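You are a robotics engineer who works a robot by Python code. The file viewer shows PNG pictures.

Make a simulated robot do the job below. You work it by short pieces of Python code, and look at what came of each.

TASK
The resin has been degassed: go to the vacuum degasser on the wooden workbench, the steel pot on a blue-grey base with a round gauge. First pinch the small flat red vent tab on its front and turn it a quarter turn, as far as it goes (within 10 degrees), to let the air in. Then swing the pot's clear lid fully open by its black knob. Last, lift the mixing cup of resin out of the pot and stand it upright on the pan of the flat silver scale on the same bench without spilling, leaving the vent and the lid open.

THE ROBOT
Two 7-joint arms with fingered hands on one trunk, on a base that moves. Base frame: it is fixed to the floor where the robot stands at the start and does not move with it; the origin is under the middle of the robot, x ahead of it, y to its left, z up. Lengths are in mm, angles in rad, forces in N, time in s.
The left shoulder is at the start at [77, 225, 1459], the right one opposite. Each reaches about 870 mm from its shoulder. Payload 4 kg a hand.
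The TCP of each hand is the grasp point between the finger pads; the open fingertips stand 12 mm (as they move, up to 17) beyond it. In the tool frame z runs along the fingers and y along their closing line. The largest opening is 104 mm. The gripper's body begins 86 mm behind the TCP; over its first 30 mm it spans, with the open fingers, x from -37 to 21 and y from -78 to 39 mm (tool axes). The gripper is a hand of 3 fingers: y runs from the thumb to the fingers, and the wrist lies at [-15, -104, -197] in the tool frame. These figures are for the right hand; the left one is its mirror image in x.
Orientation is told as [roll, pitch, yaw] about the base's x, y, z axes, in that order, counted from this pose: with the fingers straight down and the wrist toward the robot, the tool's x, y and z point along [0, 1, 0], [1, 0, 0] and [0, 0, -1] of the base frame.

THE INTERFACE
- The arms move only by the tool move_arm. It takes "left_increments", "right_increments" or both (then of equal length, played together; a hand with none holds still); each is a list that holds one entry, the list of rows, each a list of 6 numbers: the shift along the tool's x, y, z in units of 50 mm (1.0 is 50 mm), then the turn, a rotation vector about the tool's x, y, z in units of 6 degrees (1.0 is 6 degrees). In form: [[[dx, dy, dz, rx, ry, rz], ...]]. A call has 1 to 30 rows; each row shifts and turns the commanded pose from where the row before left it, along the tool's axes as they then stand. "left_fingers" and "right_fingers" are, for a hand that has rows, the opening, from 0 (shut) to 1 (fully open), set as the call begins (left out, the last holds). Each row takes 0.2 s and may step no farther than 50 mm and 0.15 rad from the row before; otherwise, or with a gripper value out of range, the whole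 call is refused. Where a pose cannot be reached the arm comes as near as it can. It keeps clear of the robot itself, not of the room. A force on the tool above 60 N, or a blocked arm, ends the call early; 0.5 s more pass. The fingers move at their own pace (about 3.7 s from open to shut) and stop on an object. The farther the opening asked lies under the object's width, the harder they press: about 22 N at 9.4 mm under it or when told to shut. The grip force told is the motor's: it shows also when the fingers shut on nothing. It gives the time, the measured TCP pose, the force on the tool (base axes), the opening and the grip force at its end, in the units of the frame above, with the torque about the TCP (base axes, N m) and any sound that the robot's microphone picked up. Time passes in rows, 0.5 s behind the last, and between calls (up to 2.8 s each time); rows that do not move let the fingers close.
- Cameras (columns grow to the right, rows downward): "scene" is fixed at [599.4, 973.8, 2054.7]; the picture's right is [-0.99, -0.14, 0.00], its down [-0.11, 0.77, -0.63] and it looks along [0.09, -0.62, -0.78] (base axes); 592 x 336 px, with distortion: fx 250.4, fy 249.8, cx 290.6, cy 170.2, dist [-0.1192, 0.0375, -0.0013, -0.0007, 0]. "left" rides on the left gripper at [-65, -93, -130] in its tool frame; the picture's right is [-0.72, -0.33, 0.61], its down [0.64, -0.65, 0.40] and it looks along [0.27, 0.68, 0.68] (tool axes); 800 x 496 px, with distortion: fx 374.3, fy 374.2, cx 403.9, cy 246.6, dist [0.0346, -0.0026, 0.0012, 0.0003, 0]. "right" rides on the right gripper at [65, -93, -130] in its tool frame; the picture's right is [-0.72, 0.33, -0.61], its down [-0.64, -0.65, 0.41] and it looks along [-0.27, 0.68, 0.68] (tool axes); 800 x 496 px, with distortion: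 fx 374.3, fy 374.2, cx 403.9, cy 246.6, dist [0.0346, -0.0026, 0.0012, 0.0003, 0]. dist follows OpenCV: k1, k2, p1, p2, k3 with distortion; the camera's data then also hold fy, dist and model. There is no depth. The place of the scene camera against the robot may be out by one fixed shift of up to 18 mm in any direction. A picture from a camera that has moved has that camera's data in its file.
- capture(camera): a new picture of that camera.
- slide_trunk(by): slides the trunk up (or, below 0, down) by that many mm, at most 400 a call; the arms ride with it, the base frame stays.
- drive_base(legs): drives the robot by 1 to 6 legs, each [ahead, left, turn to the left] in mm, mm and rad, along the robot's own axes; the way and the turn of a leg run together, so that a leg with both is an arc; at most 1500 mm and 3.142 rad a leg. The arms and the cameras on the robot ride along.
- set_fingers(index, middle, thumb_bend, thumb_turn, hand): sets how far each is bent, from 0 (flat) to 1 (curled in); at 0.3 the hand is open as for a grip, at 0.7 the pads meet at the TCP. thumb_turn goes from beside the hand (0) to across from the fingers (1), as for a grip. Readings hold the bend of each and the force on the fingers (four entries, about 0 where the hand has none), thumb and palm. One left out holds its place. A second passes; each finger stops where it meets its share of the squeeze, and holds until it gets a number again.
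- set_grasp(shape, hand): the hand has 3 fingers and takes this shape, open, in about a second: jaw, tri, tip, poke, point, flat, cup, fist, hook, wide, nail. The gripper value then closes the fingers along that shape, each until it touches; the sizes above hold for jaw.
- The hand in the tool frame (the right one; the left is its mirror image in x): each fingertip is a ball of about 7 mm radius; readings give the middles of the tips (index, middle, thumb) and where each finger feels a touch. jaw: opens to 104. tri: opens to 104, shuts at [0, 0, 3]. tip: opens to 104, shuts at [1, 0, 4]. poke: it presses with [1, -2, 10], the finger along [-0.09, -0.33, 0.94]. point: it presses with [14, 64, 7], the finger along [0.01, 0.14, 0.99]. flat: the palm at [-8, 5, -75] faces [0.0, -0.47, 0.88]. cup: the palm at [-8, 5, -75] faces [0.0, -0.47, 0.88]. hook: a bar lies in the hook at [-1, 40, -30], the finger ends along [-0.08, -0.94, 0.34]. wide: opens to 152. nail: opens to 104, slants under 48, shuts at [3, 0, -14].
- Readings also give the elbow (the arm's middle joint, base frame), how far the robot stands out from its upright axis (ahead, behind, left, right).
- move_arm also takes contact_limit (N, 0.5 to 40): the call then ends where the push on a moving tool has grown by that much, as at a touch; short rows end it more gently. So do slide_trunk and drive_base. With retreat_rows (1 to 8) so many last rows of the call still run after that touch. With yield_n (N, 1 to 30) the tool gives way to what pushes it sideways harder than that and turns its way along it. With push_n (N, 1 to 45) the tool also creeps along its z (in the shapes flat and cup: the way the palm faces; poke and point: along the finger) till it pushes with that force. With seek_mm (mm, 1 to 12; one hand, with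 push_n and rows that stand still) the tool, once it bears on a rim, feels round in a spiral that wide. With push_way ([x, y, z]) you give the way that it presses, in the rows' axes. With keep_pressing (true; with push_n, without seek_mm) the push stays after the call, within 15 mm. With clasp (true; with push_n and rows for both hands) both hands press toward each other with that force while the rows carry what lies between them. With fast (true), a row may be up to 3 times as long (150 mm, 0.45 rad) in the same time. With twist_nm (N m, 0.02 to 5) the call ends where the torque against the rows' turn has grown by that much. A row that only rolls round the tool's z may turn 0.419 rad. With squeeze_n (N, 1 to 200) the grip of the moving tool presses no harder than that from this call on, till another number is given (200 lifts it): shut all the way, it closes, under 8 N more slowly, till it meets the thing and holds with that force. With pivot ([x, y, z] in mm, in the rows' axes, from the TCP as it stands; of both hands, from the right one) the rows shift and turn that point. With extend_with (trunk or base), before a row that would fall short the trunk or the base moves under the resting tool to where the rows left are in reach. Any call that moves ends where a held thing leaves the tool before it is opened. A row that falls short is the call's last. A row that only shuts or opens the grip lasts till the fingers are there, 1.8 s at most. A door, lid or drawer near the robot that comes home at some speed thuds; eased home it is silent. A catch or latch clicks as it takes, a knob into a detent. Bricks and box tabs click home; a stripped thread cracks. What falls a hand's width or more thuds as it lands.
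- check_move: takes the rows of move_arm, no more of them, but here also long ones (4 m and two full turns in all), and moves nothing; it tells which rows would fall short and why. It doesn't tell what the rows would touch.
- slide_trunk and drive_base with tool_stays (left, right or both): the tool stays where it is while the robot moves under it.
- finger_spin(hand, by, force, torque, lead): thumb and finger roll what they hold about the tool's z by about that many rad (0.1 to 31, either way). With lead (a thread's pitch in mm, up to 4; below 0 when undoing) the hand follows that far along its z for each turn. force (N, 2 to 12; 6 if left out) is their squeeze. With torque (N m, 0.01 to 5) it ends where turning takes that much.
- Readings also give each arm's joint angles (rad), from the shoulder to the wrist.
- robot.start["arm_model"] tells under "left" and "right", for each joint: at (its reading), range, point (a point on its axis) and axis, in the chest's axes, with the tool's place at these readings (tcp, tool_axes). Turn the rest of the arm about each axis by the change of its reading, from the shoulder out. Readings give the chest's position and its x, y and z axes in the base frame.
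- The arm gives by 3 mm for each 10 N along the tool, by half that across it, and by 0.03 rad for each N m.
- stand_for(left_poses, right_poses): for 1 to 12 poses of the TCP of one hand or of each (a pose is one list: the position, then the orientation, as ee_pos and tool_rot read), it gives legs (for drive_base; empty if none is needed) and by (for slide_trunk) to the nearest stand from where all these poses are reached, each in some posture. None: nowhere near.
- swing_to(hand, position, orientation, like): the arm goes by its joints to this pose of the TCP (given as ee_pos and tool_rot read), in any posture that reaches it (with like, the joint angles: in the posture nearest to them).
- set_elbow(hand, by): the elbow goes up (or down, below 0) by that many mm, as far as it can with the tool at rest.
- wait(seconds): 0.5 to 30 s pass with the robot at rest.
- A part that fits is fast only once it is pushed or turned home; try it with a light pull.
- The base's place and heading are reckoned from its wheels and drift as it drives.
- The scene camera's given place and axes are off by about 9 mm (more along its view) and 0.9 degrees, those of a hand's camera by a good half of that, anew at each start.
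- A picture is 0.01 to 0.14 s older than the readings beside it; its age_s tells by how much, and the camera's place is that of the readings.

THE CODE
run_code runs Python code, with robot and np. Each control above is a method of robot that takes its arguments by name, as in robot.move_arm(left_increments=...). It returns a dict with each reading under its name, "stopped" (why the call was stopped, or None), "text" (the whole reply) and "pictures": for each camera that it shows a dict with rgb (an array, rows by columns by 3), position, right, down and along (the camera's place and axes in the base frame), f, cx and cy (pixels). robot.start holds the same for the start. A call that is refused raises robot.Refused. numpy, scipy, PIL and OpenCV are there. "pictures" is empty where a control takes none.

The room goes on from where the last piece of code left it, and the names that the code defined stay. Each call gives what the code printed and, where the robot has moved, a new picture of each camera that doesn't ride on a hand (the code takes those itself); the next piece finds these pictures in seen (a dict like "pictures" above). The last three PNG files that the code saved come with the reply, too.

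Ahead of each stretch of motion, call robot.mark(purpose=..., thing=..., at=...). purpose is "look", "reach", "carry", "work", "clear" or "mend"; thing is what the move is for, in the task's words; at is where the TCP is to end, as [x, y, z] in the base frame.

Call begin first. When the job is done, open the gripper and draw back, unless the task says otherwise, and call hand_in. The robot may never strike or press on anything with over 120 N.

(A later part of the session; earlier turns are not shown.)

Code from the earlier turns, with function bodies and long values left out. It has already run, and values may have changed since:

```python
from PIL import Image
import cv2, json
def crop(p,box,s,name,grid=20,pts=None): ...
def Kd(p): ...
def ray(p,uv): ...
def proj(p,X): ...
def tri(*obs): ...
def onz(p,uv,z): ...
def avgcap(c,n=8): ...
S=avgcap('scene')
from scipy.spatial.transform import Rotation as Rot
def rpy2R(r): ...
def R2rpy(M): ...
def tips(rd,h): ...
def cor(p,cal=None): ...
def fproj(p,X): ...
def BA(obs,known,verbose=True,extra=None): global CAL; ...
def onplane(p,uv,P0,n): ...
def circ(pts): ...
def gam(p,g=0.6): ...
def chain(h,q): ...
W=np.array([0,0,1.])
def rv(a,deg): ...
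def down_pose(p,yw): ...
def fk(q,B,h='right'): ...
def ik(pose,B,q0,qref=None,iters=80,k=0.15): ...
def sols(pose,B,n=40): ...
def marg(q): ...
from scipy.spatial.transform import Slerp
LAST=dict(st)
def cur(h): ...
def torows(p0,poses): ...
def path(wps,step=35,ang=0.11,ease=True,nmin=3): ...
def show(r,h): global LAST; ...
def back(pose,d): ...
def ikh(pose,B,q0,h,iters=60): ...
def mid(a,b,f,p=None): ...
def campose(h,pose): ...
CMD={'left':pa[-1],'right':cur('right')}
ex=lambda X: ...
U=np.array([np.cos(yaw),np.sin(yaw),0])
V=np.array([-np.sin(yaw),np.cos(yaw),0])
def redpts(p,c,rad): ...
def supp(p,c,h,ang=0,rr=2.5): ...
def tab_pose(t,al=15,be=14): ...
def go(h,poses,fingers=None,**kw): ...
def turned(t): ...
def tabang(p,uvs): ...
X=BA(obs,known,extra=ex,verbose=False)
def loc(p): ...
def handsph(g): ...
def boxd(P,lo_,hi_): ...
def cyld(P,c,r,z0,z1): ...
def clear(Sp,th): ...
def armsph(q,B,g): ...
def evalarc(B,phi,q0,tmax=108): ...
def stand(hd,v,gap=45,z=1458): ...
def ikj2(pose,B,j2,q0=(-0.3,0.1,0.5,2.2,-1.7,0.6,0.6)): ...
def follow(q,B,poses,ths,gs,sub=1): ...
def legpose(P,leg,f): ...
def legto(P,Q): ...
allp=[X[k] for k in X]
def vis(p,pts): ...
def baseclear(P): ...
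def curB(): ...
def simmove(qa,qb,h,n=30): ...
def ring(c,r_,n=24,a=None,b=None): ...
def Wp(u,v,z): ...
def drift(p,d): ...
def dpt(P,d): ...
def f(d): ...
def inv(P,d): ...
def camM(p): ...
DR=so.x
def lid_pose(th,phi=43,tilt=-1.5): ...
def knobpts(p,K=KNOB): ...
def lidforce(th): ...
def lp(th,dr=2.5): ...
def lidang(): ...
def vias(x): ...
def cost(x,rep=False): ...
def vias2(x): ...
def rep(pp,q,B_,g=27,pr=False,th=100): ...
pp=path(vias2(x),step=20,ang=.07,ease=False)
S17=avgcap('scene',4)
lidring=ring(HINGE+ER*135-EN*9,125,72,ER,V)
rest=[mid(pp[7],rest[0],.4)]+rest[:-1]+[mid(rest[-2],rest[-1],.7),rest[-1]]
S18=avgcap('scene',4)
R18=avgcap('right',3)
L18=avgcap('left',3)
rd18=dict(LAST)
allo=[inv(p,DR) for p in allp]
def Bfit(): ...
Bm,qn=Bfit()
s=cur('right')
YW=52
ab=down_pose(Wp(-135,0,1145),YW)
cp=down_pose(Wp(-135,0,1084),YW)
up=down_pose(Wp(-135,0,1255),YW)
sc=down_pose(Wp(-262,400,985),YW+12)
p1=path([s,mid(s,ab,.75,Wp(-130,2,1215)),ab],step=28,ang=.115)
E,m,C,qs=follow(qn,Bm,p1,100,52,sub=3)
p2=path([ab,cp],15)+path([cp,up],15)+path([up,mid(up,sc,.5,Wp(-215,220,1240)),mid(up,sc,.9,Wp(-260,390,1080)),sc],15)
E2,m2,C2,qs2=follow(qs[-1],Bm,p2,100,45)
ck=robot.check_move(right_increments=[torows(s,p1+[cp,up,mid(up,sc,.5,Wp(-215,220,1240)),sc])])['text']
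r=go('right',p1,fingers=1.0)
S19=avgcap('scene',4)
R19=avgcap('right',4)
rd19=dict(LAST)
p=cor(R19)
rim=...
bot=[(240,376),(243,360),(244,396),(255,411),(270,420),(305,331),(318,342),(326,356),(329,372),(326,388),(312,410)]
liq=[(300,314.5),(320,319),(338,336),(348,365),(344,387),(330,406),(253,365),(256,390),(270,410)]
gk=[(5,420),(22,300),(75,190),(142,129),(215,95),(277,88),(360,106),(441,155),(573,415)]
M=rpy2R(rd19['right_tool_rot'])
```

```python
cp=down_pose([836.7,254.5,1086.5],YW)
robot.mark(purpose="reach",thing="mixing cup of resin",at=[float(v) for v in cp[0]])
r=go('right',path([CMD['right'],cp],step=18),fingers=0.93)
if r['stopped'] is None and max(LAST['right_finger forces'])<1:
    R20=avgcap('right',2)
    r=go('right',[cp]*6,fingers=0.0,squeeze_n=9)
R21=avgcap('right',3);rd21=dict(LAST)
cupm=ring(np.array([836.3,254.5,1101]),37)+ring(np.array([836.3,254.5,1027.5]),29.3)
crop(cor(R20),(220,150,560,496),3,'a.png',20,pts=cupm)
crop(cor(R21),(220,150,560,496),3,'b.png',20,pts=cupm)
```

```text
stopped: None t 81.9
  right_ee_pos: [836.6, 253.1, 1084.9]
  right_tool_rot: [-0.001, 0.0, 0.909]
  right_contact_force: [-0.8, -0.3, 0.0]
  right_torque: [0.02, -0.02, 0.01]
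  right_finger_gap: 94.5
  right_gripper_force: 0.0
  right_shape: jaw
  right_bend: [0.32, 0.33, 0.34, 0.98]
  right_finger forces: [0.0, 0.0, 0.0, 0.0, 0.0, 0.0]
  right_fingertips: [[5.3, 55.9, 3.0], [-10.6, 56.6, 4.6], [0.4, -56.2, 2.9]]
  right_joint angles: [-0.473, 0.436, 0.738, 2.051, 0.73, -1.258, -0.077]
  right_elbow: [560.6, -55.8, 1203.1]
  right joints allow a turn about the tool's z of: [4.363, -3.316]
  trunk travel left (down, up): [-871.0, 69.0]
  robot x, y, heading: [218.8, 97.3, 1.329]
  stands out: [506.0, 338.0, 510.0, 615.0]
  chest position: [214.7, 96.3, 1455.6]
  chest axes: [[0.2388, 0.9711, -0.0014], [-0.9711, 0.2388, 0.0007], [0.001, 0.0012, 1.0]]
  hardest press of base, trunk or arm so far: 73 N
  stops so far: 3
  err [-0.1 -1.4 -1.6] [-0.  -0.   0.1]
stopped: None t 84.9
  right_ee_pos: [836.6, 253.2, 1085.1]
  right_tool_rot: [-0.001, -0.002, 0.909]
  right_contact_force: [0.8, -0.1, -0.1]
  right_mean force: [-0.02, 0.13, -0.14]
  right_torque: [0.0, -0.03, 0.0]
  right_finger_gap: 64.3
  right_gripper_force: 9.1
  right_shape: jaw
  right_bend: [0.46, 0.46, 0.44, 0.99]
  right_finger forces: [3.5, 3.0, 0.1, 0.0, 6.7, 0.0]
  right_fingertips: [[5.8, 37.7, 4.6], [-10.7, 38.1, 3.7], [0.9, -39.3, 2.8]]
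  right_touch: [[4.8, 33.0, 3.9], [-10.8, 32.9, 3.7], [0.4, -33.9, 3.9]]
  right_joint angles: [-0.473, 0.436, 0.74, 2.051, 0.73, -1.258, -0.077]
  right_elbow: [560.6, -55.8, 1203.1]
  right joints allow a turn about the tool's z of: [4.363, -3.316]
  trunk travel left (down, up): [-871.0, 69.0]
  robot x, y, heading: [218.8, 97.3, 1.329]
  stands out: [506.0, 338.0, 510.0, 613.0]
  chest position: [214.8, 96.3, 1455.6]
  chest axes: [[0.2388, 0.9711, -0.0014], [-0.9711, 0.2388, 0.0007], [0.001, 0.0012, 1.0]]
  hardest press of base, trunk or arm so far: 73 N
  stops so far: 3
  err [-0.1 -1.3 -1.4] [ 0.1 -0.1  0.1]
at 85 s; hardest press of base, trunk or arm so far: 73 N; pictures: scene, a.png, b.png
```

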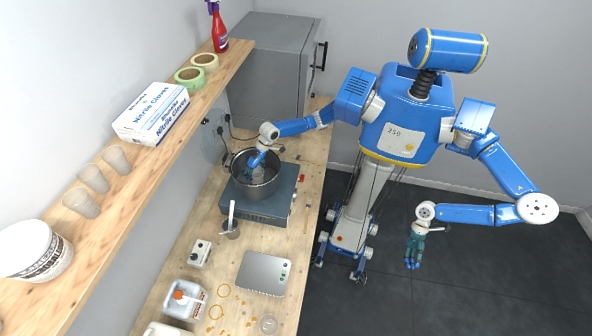

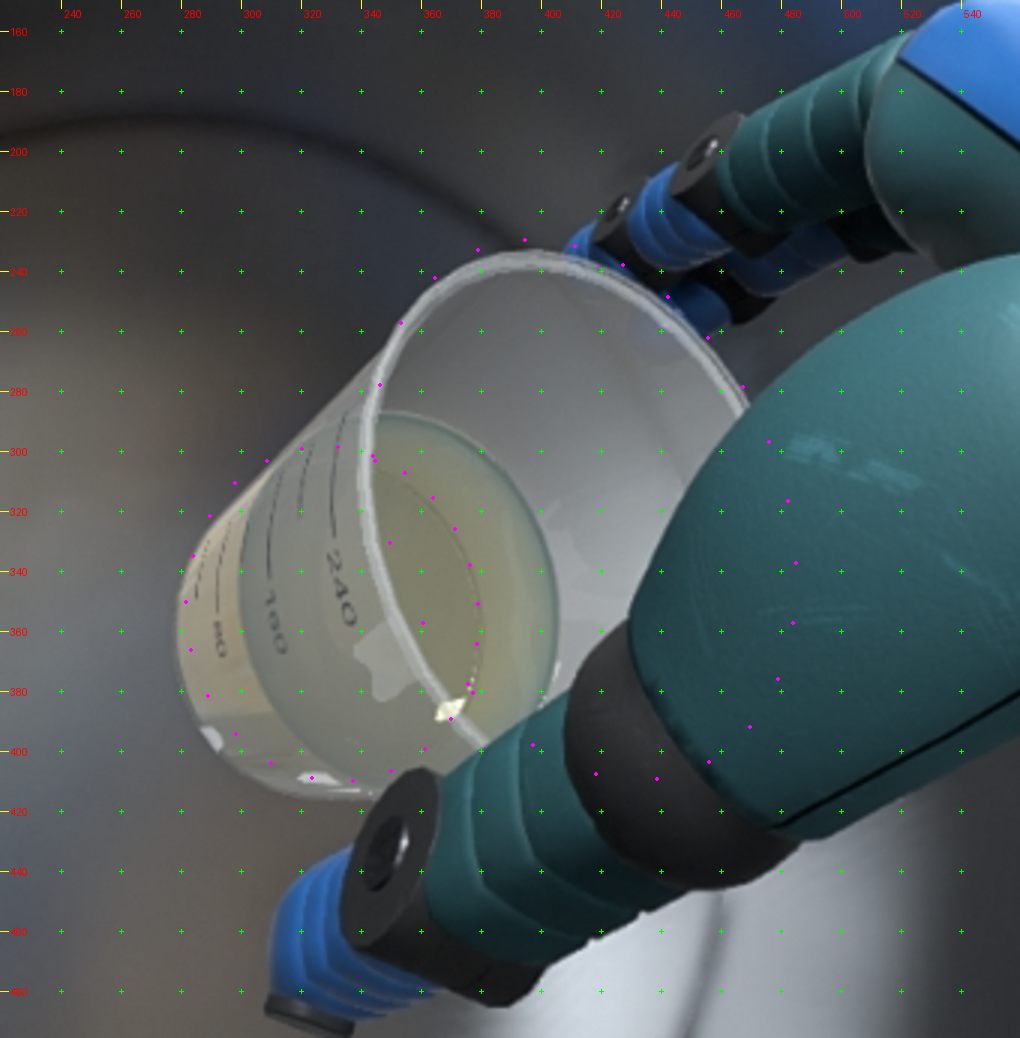

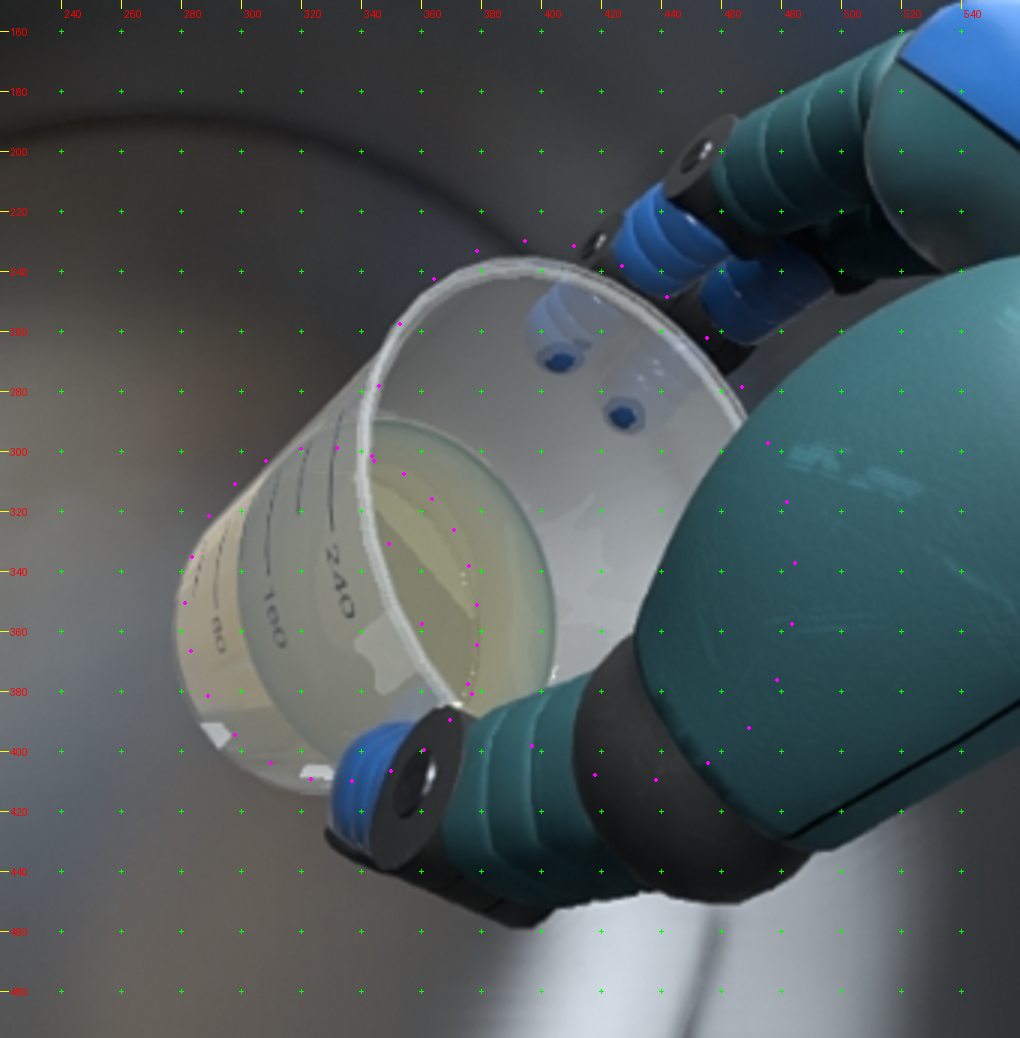

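```python
def smooth(wps,n):
    ps=np.array([w[0] for w in wps]);s=np.r_[0,np.cumsum(np.linalg.norm(np.diff(ps,axis=0),axis=1))]
    t=np.arange(1,n+1)/n;t=np.clip((1-np.cos(np.pi*t))/2*s[-1],0,s[-1])
    from scipy.interpolate import PchipInterpolator
    cs=PchipInterpolator(s,ps);sl=Slerp(s,Rot.from_matrix([w[1] for w in wps]));return [(cs(a),sl(a).as_matrix()) for a in t]
sc=down_pose(Wp(-265,400,980),YW+10)
up=(cp[0]+W*165,cp[1])
robot.mark(purpose="carry",thing="mixing cup of resin",at=[float(v) for v in sc[0]])
r=go('right',smooth([cp,up],11))
R22=avgcap('right',3);S22=avgcap('scene',3);rd22=dict(LAST)
c=cur('right')
cm=lambda c:ring(c[0]+W*15,37)+ring(c[0]-W*60,29.3)
crop(cor(R22),(0,0,800,496),2,'a.png',50,pts=vis(R22,cm(c)+allo+[Wp(-265,400,920)]))
crop(cor(S22),(200,70,340,220),7,'c.png',20)
Bm,qn=Bfit()
hov=(sc[0]+W*22,sc[1])
p3=smooth([up,mid(up,sc,.15,Wp(-155,70,1256)),mid(up,sc,.45,Wp(-200,200,1240)),mid(up,sc,.8,Wp(-252,360,1125)),mid(up,sc,.97,Wp(-264,398,1040)),hov],22)
E,m,C,qs=follow(qn,Bm,p3,100,35,sub=2);print(E,m,C)
cs_=lambda P:np.array([np.r_[q,3] for q in cm(P)])
print({k:round(min(clear(cs_(P),100)[k] for P in p3)) for k in C})
```

```text
stopped: None t 87.4
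  right_ee_pos: [836.7, 253.2, 1251.5]
  right_tool_rot: [-0.001, -0.002, 0.905]
  right_contact_force: [-0.9, 0.3, -0.3]
  right_torque: [0.01, 0.02, 0.04]
  right_finger_gap: 64.3
  right_gripper_force: 9.6
  right_shape: jaw
  right_bend: [0.46, 0.46, 0.44, 0.99]
  right_finger forces: [3.6, 3.1, 0.0, 0.0, 6.7, 0.0]
  right_fingertips: [[5.8, 37.7, 4.6], [-10.7, 38.1, 3.7], [0.9, -39.3, 2.8]]
  right_touch: [[4.4, 33.8, 4.0], [-11.5, 32.5, 3.1], [-0.8, -33.7, 3.2]]
  right_joint angles: [-0.412, 0.719, 0.993, 2.211, 0.97, -1.649, 0.133]
  right_elbow: [641.4, -46.8, 1248.7]
  right joints allow a turn about the tool's z of: [2.443, -3.491]
  trunk travel left (down, up): [-871.0, 69.0]
  robot x, y, heading: [218.8, 97.3, 1.329]
  stands out: [506.0, 338.0, 510.0, 614.0]
  chest position: [215.3, 96.0, 1456.3]
  chest axes: [[0.2388, 0.9711, -0.0016], [-0.9711, 0.2388, 0.001], [0.0014, 0.0013, 1.0]]
  hardest press of base, trunk or arm so far: 73 N
  stops so far: 3
  err [ 0.  -1.3  0. ] [ 0.1 -0.1 -0.1]
0.0008442333940916115 0.3048195489562735 {'wall': 268, 'shelf': 107, 'oven': 105, 'bracket': 223, 'pot': 39, 'base': 135, 'beaker': 220, 'sticks': 132, 'bench': 90, 'lid': 94, 'knob': 136}
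{'wall': 280, 'shelf': 256, 'oven': 435, 'bracket': 371, 'pot': 34, 'base': 150, 'beaker': 296, 'sticks': 111, 'bench': 38, 'lid': 97, 'knob': 174}
at 87 s; hardest press of base, trunk or arm so far: 73 N; pictures: scene, a.png, c.png
```

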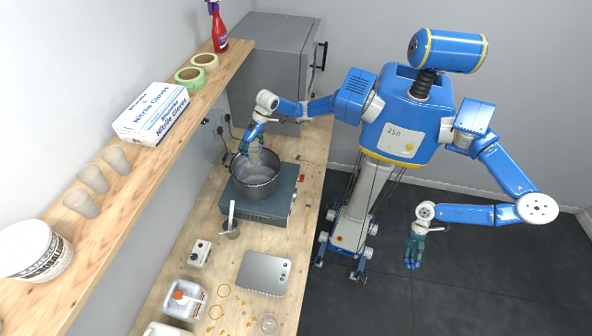

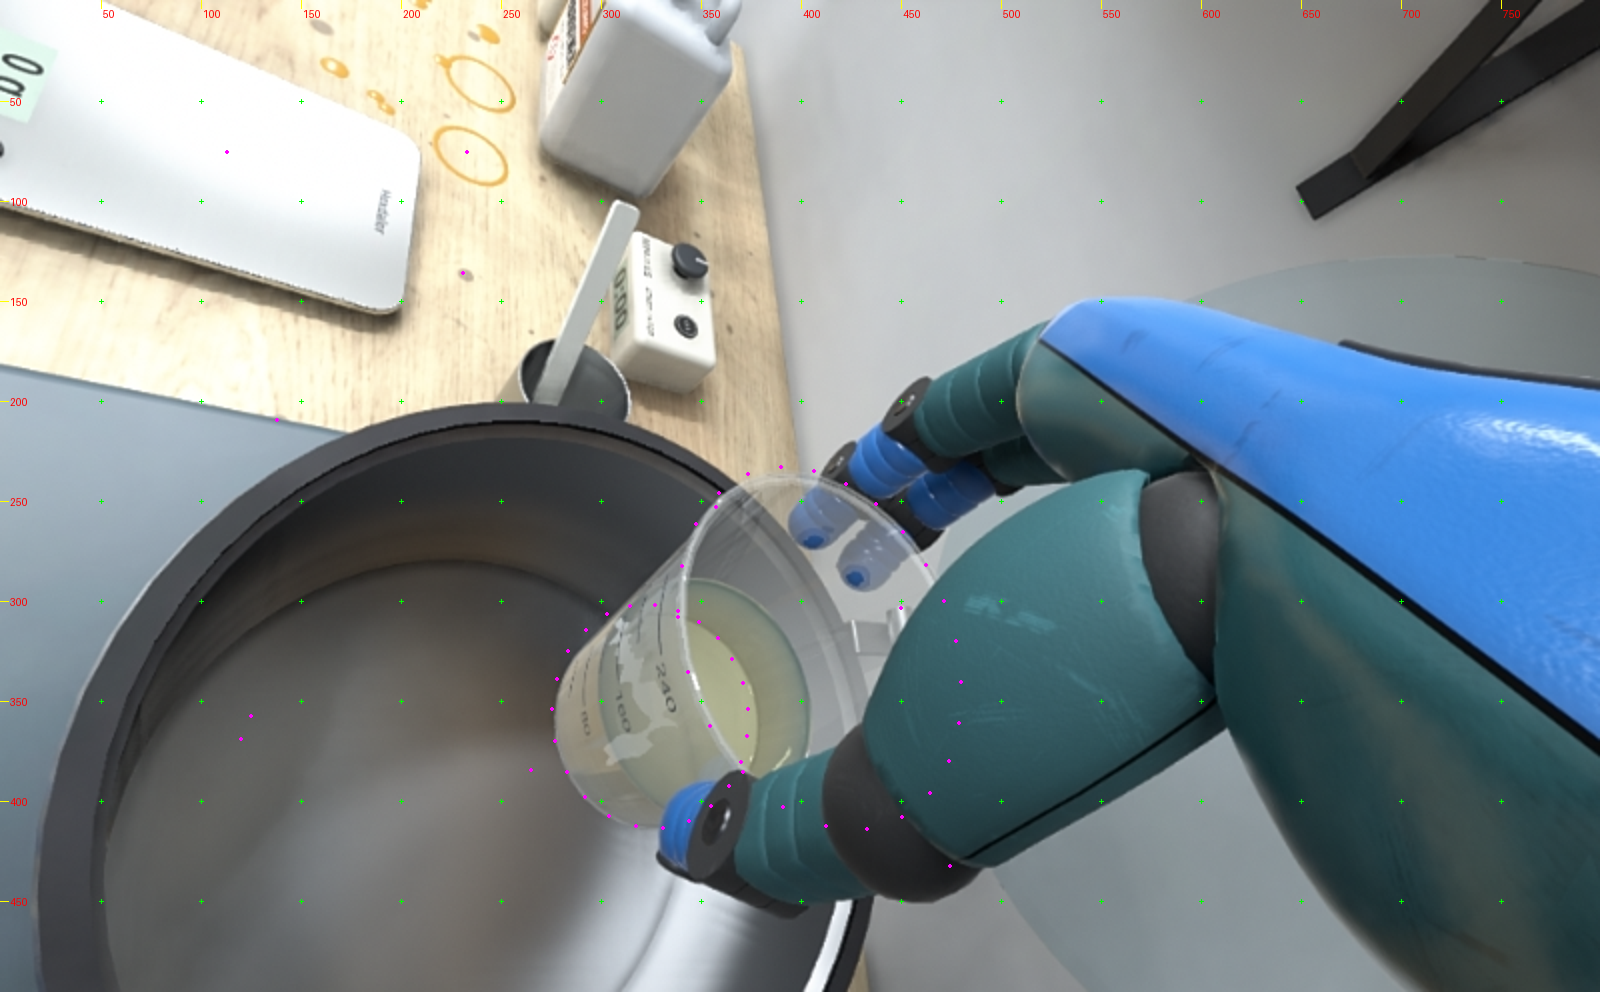

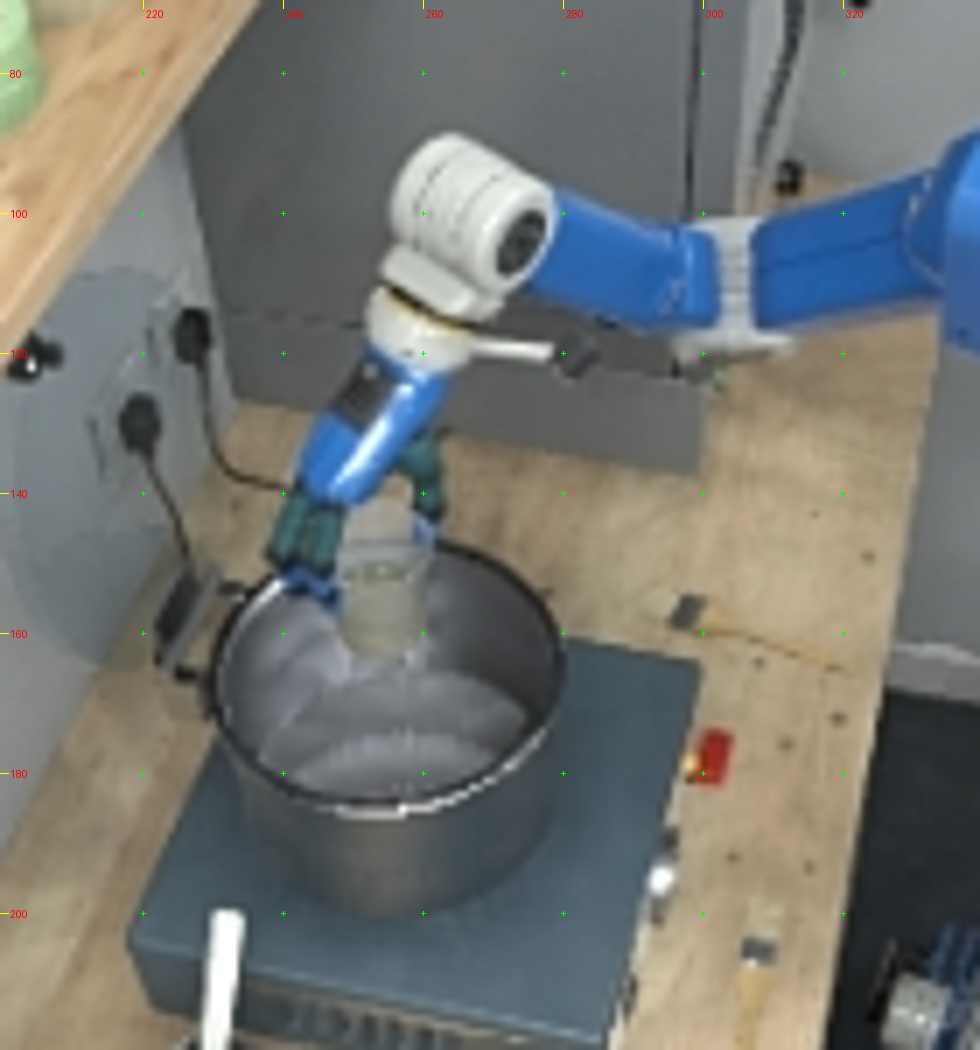

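```python
robot.mark(purpose="carry",thing="mixing cup of resin",at=[float(v) for v in sc[0]])
r=go('right',p3+[hov,hov])
R23=avgcap('right',3);S23=avgcap('scene',4);L23=avgcap('left',3);rd23=dict(LAST);c=cur('right')
corn=[Wp(-163,318,920),Wp(-382,314,920),Wp(-384,486,920),Wp(-166,484,920),Wp(-265,400,920)]
crop(cor(R23),(0,0,800,496),2,'a.png',50,pts=vis(R23,allo+corn))
crop(cor(S23),(210,190,330,320),8,'c.png',20)
crop(cor(L23),(0,300,400,496),3,'b.png',20)
```

```text
stopped: None t 92.4
  right_ee_pos: [738.4, 659.7, 1002.0]
  right_tool_rot: [-0.002, 0.0, 1.082]
  right_contact_force: [0.7, 0.1, -0.5]
  right_mean force: [-0.36, -0.23, -0.98]
  right_torque: [0.0, 0.0, 0.01]
  right_finger_gap: 63.4
  right_gripper_force: 8.9
  right_shape: jaw
  right_bend: [0.46, 0.46, 0.46, 0.99]
  right_finger forces: [4.5, 2.9, 0.1, 0.0, 7.1, 0.1]
  right_fingertips: [[5.8, 37.7, 4.6], [-10.7, 38.1, 3.7], [1.6, -38.2, 2.8]]
  right_touch: [[3.1, 33.9, 4.2], [-10.3, 33.1, 3.8], [0.8, -33.1, 3.8]]
  right_joint angles: [0.468, 0.536, -0.183, 1.161, 0.354, -0.965, 0.396]
  right_elbow: [628.9, 246.7, 1224.3]
  right joints allow a turn about the tool's z of: [1.396, -1.047]
  trunk travel left (down, up): [-871.0, 69.0]
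  robot x, y, heading: [218.8, 97.3, 1.329]
  stands out: [742.0, 338.0, 511.0, 442.0]
  chest position: [215.7, 97.8, 1454.7]
  chest axes: [[0.2388, 0.9711, -0.0027], [-0.9711, 0.2388, 0.0004], [0.001, 0.0025, 1.0]]
  hardest press of base, trunk or arm so far: 73 N
  stops so far: 3
  err [-0.7 -1.9  0. ] [-0.1 -0.1 -0. ]
at 92 s; hardest press of base, trunk or arm so far: 73 N; pictures: scene, a.png, c.png, b.png
```

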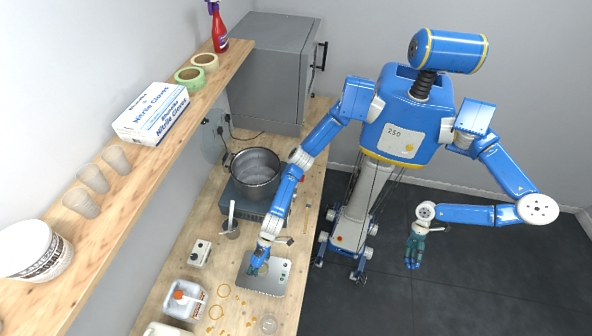

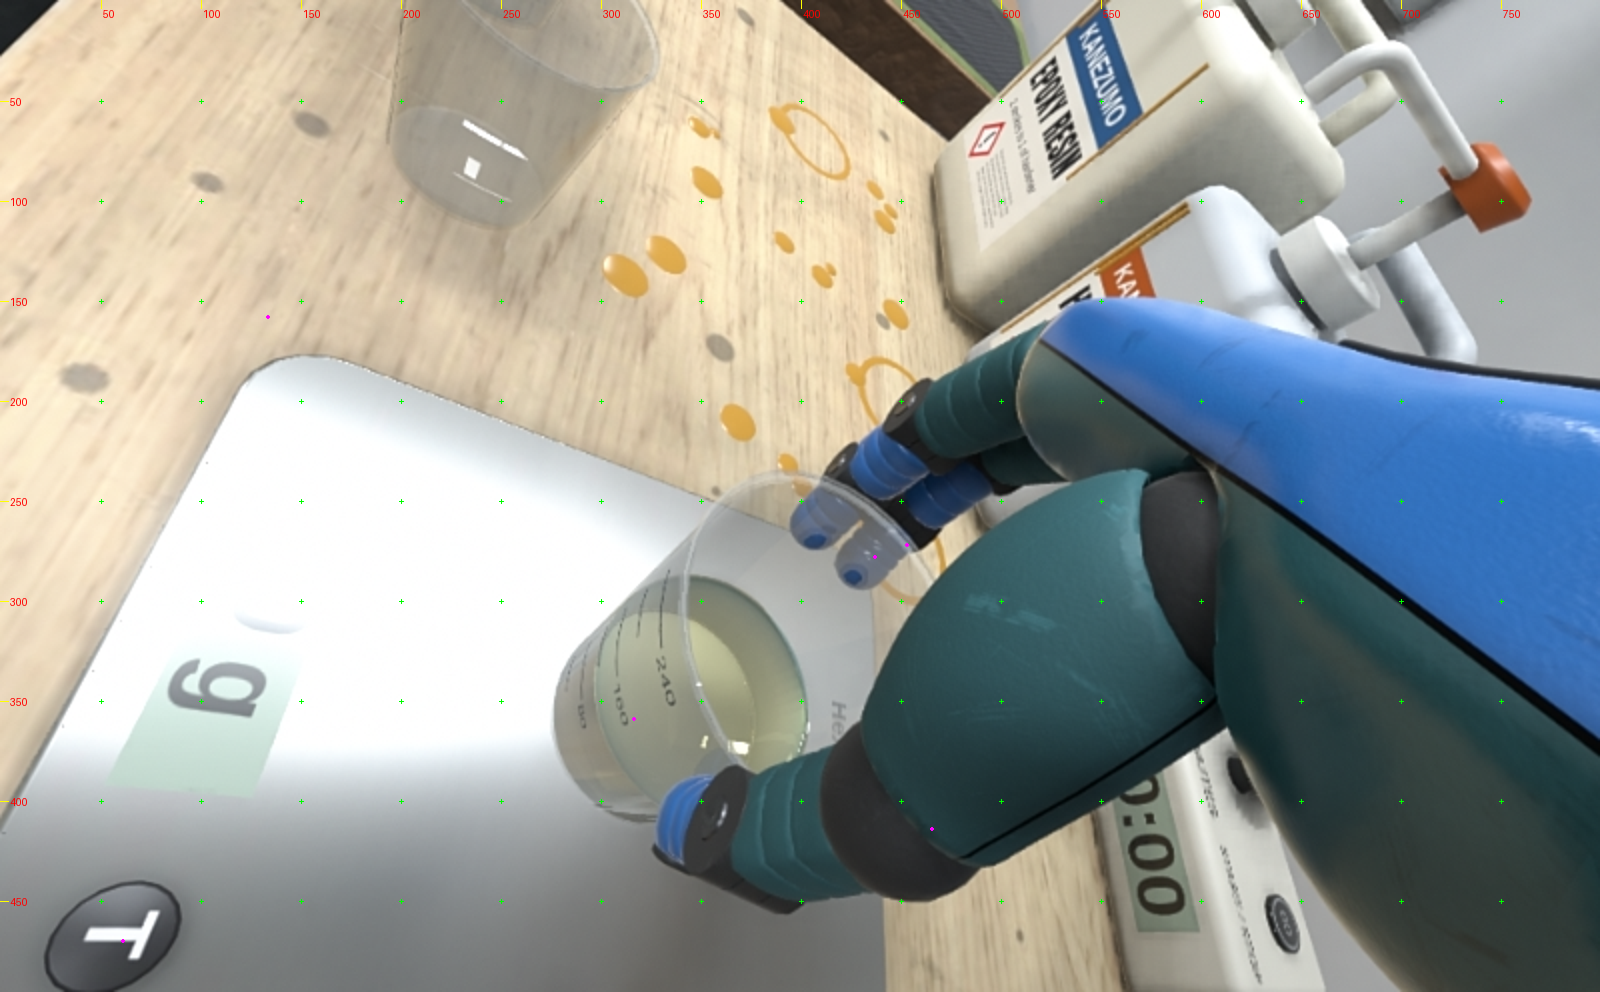

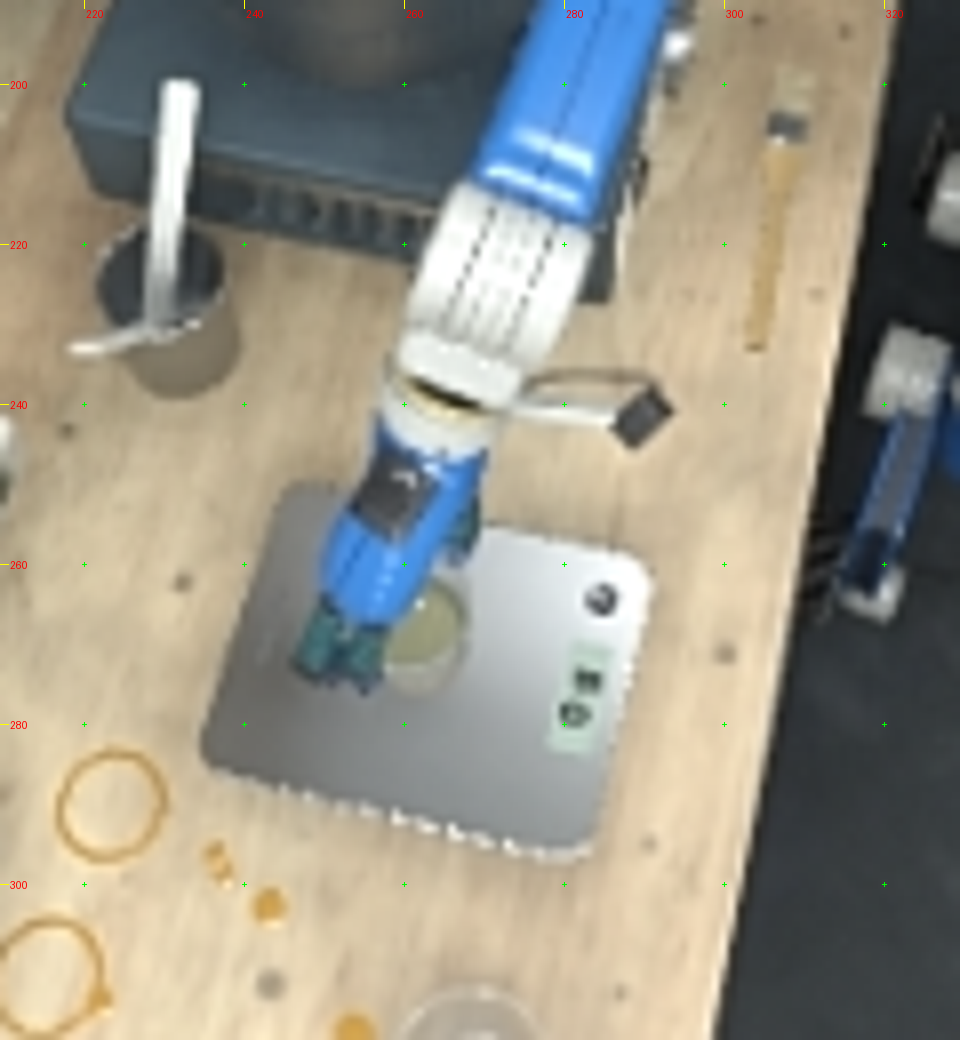

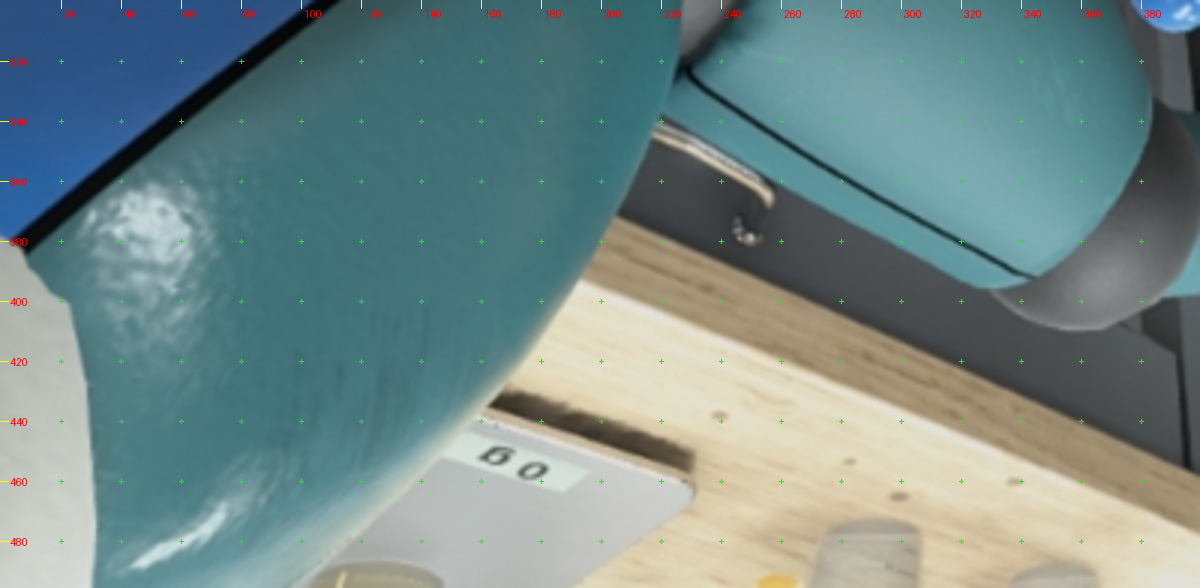

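```python
r=go('right',[(hov[0]-W*d-U*min(d,12)*0.25,hov[1]) for d in(4,8,12,15,17,19,20.5,22,23.5,25,26.5,28,29.5)],contact_limit=2.5)
R24=avgcap('right',3);L24=avgcap('left',3)
crop(cor(R24),(0,100,560,496),2,'a.png',50)
crop(cor(L24),(60,400,300,496),4,'b.png',20)
```

```text
stopped: stopped in row 8 (right hand): the force on the tool changed by as much as was asked; the commanded pose now lies on the row's line, as far along as the tool got t 94.5
  right_ee_pos: [735.1, 660.9, 983.4]
  right_tool_rot: [-0.002, 0.0, 1.082]
  right_contact_force: [-0.3, -0.4, 0.8]
  right_torque: [0.01, 0.02, 0.01]
  right_finger_gap: 62.1
  right_gripper_force: 8.9
  right_shape: jaw
  right_bend: [0.46, 0.46, 0.47, 0.99]
  right_finger forces: [4.0, 2.9, 0.0, 0.1, 7.0, 0.1]
  right_fingertips: [[5.8, 37.7, 4.6], [-10.7, 38.1, 3.7], [1.0, -38.7, 2.9]]
  right_touch: [[4.0, 34.5, 3.9], [-10.2, 32.8, 2.8], [0.2, -33.3, 2.0]]
  right_joint angles: [0.471, 0.515, -0.192, 1.107, 0.34, -0.916, 0.394]
  right_elbow: [626.8, 249.7, 1221.5]
  right joints allow a turn about the tool's z of: [1.222, -1.047]
  trunk travel left (down, up): [-871.0, 69.0]
  robot x, y, heading: [218.8, 97.3, 1.329]
  stands out: [742.0, 338.0, 511.0, 435.0]
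  chest position: [215.3, 97.8, 1454.7]
  chest axes: [[0.2388, 0.9711, -0.0026], [-0.9711, 0.2388, 0.0001], [0.0007, 0.0025, 1.0]]
  hardest press of base, trunk or arm so far: 73 N
  stops so far: 3
  stopped in row 8 (right hand): the force on the tool changed by as much as was asked; the commanded pose now lies on the row's line, as far along as the tool got
  err [-1.  -0.9 10.9] [-0.1 -0.1 -0. ]
at 95 s; hardest press of base, trunk or arm so far: 73 N; pictures: scene, a.png, b.png
```

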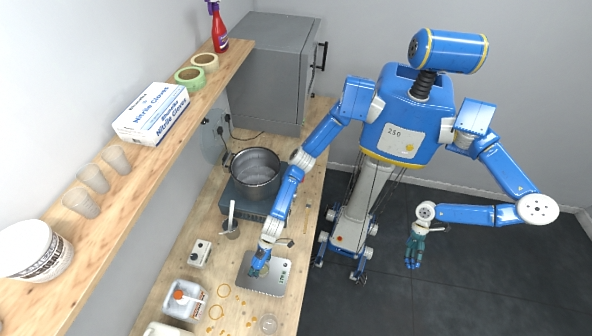

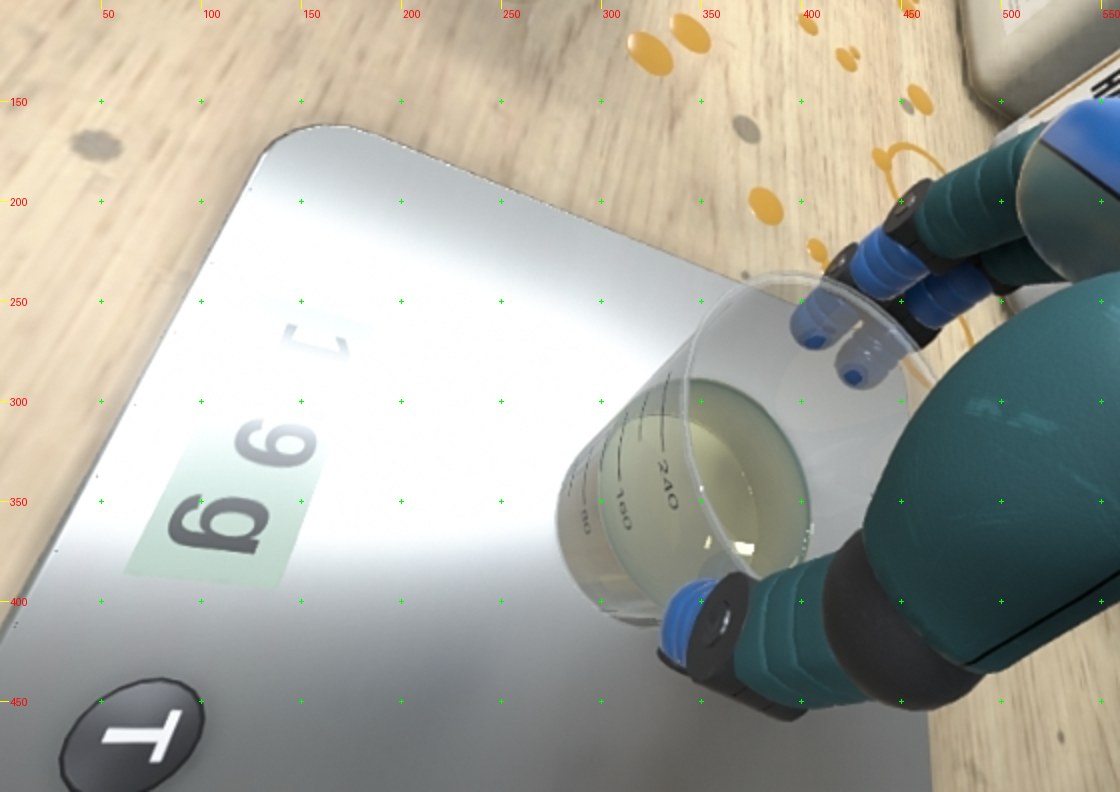

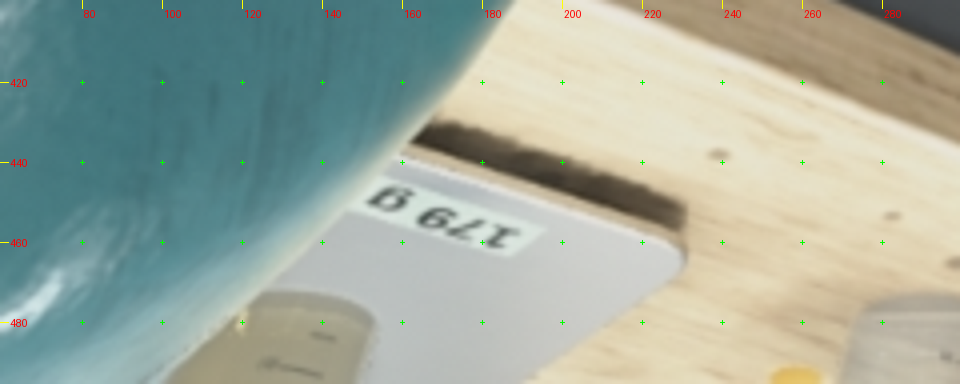

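```python
c=cur('right');CMD['right']=c;Bm,qn=Bfit()
endp=(c[0]+W*190-U*90-V*50,c[1])
p4=smooth([c,(c[0]+W*55,c[1]),(c[0]+W*120-U*25-V*14,c[1]),endp],10)
E,m,C,qs=follow(qn,Bm,p4,100,52,sub=2);print(E,m,C)
robot.mark(purpose="clear",thing="mixing cup of resin",at=[float(v) for v in endp[0]])
r=go('right',[c]*3,fingers=1.0)
if r['stopped'] is None and LAST['right_finger_gap']>90 and min(C.values())>40:
    r=go('right',p4)
R25=avgcap('right',3);S25=avgcap('scene',6);L25=avgcap('left',3)
crop(cor(R25),(0,0,800,496),2,'a.png',0)
crop(cor(L25),(60,400,300,496),4,'b.png',0)
a=np.vstack([cv2.resize(p['rgb'][:,60:460],None,fx=3,fy=3,interpolation=cv2.INTER_CUBIC) for p in(S,S25)]);Image.fromarray(a).save('c.png')
```

```text
0.0008707599030705276 0.42680838163946566 {'wall': 406, 'shelf': 304, 'oven': 335, 'bracket': 428, 'pot': 39, 'base': 127, 'beaker': 317, 'sticks': 143, 'bench': 77, 'lid': 254, 'knob': 329}
stopped: None t 96.7
  right_ee_pos: [734.7, 660.9, 983.6]
  right_tool_rot: [-0.002, 0.0, 1.082]
  right_contact_force: [0.8, -0.7, -0.5]
  right_mean force: [0.1, -0.01, 0.13]
  right_torque: [-0.02, 0.0, 0.0]
  right_finger_gap: 99.8
  right_gripper_force: 0.1
  right_shape: jaw
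  right_bend: [0.31, 0.3, 0.32, 0.97]
  right_finger forces: [0.0, 0.0, 0.0, 0.0, 0.1, 0.0]
  right_fingertips: [[6.2, 57.9, 2.8], [-11.2, 58.8, 4.6], [-0.1, -59.8, 2.2]]
  right_joint angles: [0.471, 0.515, -0.192, 1.108, 0.339, -0.918, 0.396]
  right_elbow: [624.7, 250.2, 1224.4]
  right joints allow a turn about the tool's z of: [1.222, -1.047]
  trunk travel left (down, up): [-871.0, 69.0]
  robot x, y, heading: [218.8, 97.3, 1.329]
  stands out: [748.0, 338.0, 511.0, 435.0]
  chest position: [215.4, 97.7, 1454.7]
  chest axes: [[0.2388, 0.9711, -0.0026], [-0.9711, 0.2388, 0.0002], [0.0008, 0.0024, 1.0]]
  hardest press of base, trunk or arm so far: 73 N
  stops so far: 3
  err [-0.4  0.   0.2] [0. 0. 0.]
at 97 s; hardest press of base, trunk or arm so far: 73 N; pictures: scene, a.png, b.png
```

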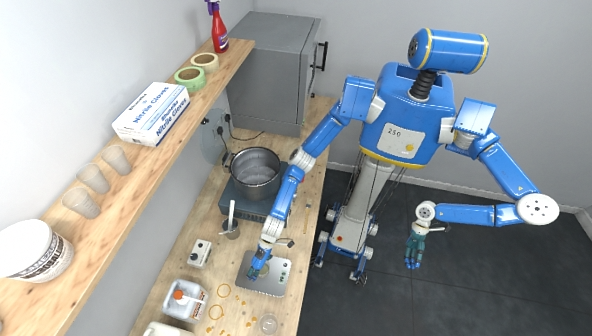

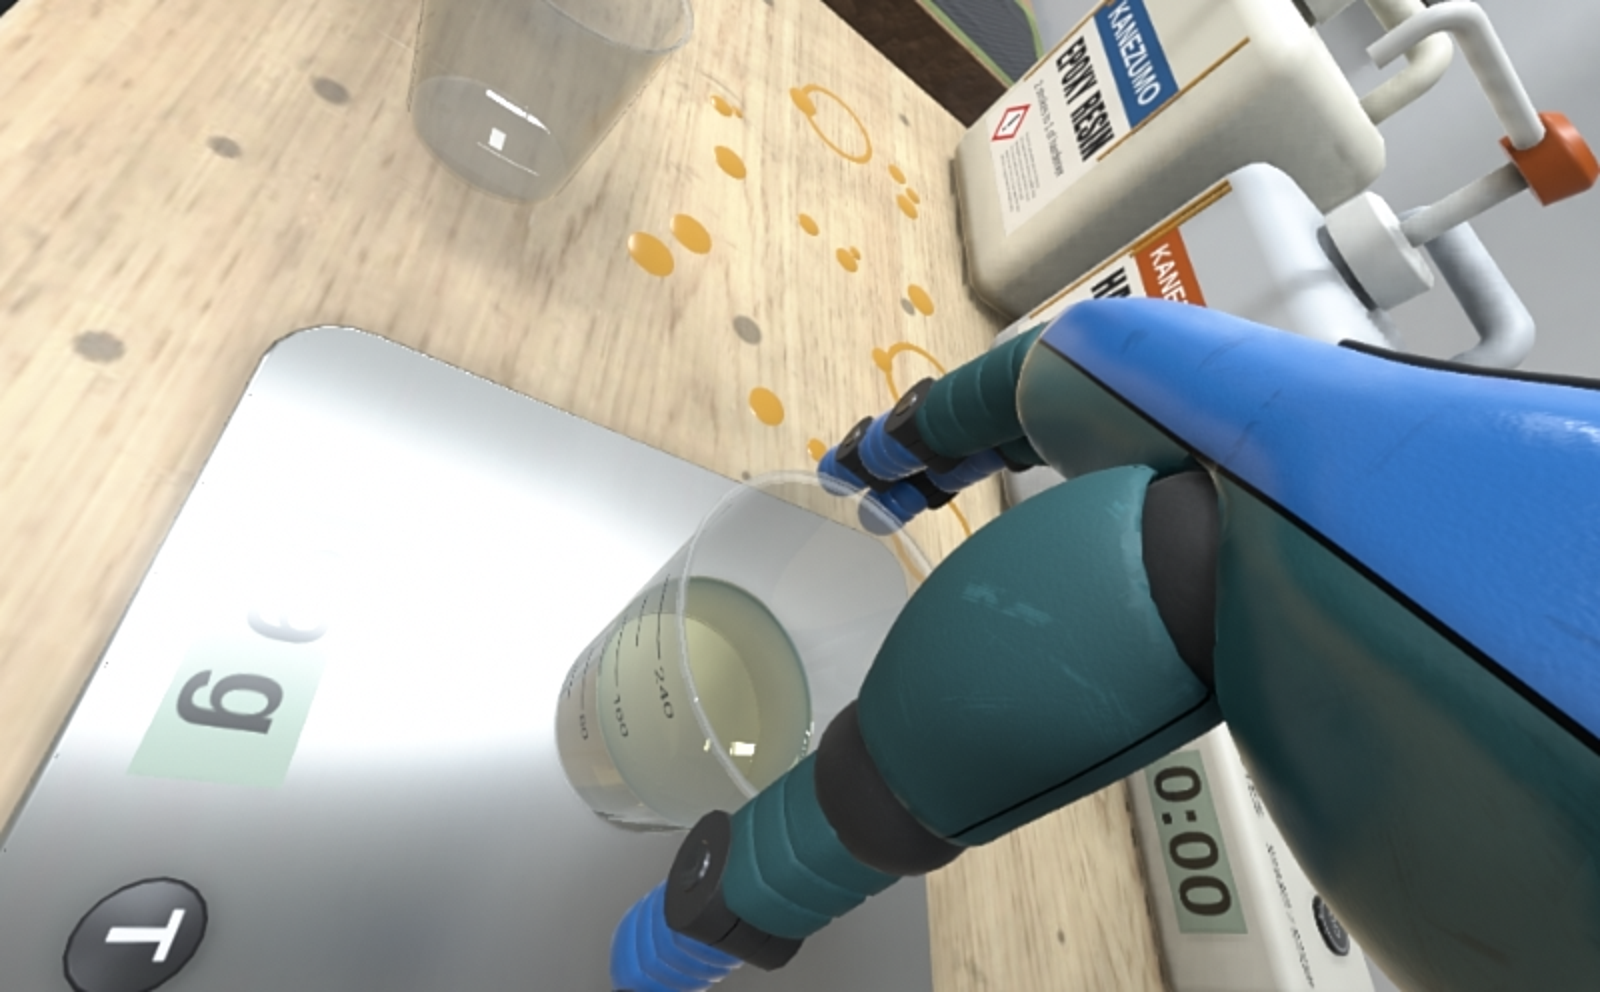

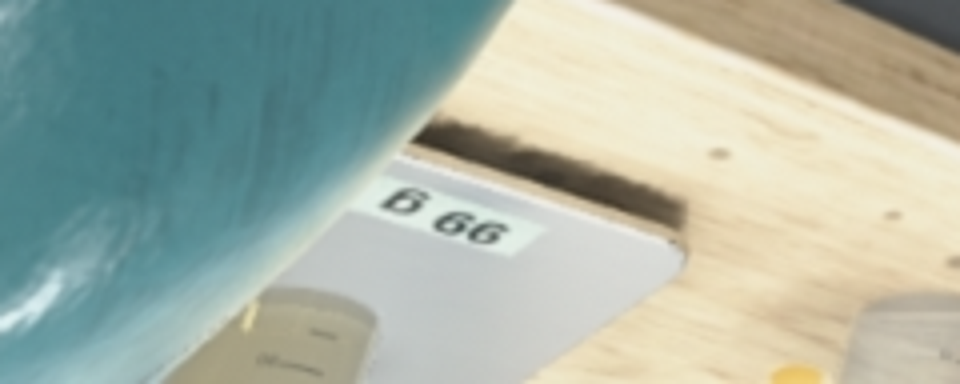

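```python
Bm,qn=Bfit();c=CMD['right']
endp=(c[0]+W*175-U*130-V*10,c[1])
p4=smooth([c,(c[0]+W*50,c[1]),(c[0]+W*110-U*35,c[1]),endp],10)
E,m,C,qs=follow(qn,Bm,p4,100,52,sub=2);print(E,m,C)
assert min(C.values())>35
robot.mark(purpose="clear",thing="mixing cup of resin",at=[float(v) for v in endp[0]])
r=go('right',p4)
R25=avgcap('right',3);S25=avgcap('scene',6);L25=avgcap('left',3)
crop(cor(R25),(0,0,800,496),2,'a.png',0)
a=np.hstack([cv2.resize(p['rgb'][95:235,185:330],None,fx=6,fy=6,interpolation=cv2.INTER_CUBIC) for p in(S17,S25)]);Image.fromarray(a).save('b.png')
a=np.hstack([cv2.resize(p['rgb'][:,40:420],None,fx=2.3,fy=2.3,interpolation=cv2.INTER_CUBIC) for p in(S,S25)]);Image.fromarray(a).save('d.png')
```

```text
0.0007787013974194127 0.4625679040545765 {'wall': 406, 'shelf': 320, 'oven': 338, 'bracket': 437, 'pot': 39, 'base': 127, 'beaker': 329, 'sticks': 143, 'bench': 77, 'lid': 256, 'knob': 338}
stopped: None t 100.0
  right_ee_pos: [603.7, 662.3, 1158.5]
  right_tool_rot: [-0.002, 0.0, 1.082]
  right_contact_force: [0.1, 0.8, 0.4]
  right_torque: [-0.01, 0.02, 0.01]
  right_finger_gap: 99.8
  right_gripper_force: 0.1
  right_shape: jaw
  right_bend: [0.31, 0.3, 0.32, 0.97]
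  right_finger forces: [0.0, 0.0, 0.0, 0.0, 0.0, 0.1]
  right_fingertips: [[6.2, 57.9, 2.8], [-11.2, 58.8, 4.6], [-0.1, -59.8, 2.2]]
  right_joint angles: [0.532, 0.485, -0.229, 1.705, 0.248, -1.546, 0.623]
  right_elbow: [619.3, 267.0, 1229.5]
  right joints allow a turn about the tool's z of: [2.269, -2.269]
  trunk travel left (down, up): [-871.0, 69.0]
  robot x, y, heading: [218.8, 97.3, 1.329]
  stands out: [717.0, 338.0, 512.0, 425.0]
  chest position: [215.1, 97.3, 1456.0]
  chest axes: [[0.2388, 0.9711, -0.0025], [-0.9711, 0.2388, -0.0001], [0.0005, 0.0025, 1.0]]
  hardest press of base, trunk or arm so far: 73 N
  stops so far: 3
  err [-1.   0.8  0.1] [-0.  0.  0.]
at 100 s; hardest press of base, trunk or arm so far: 73 N; pictures: scene, a.png, b.png, d.png
```

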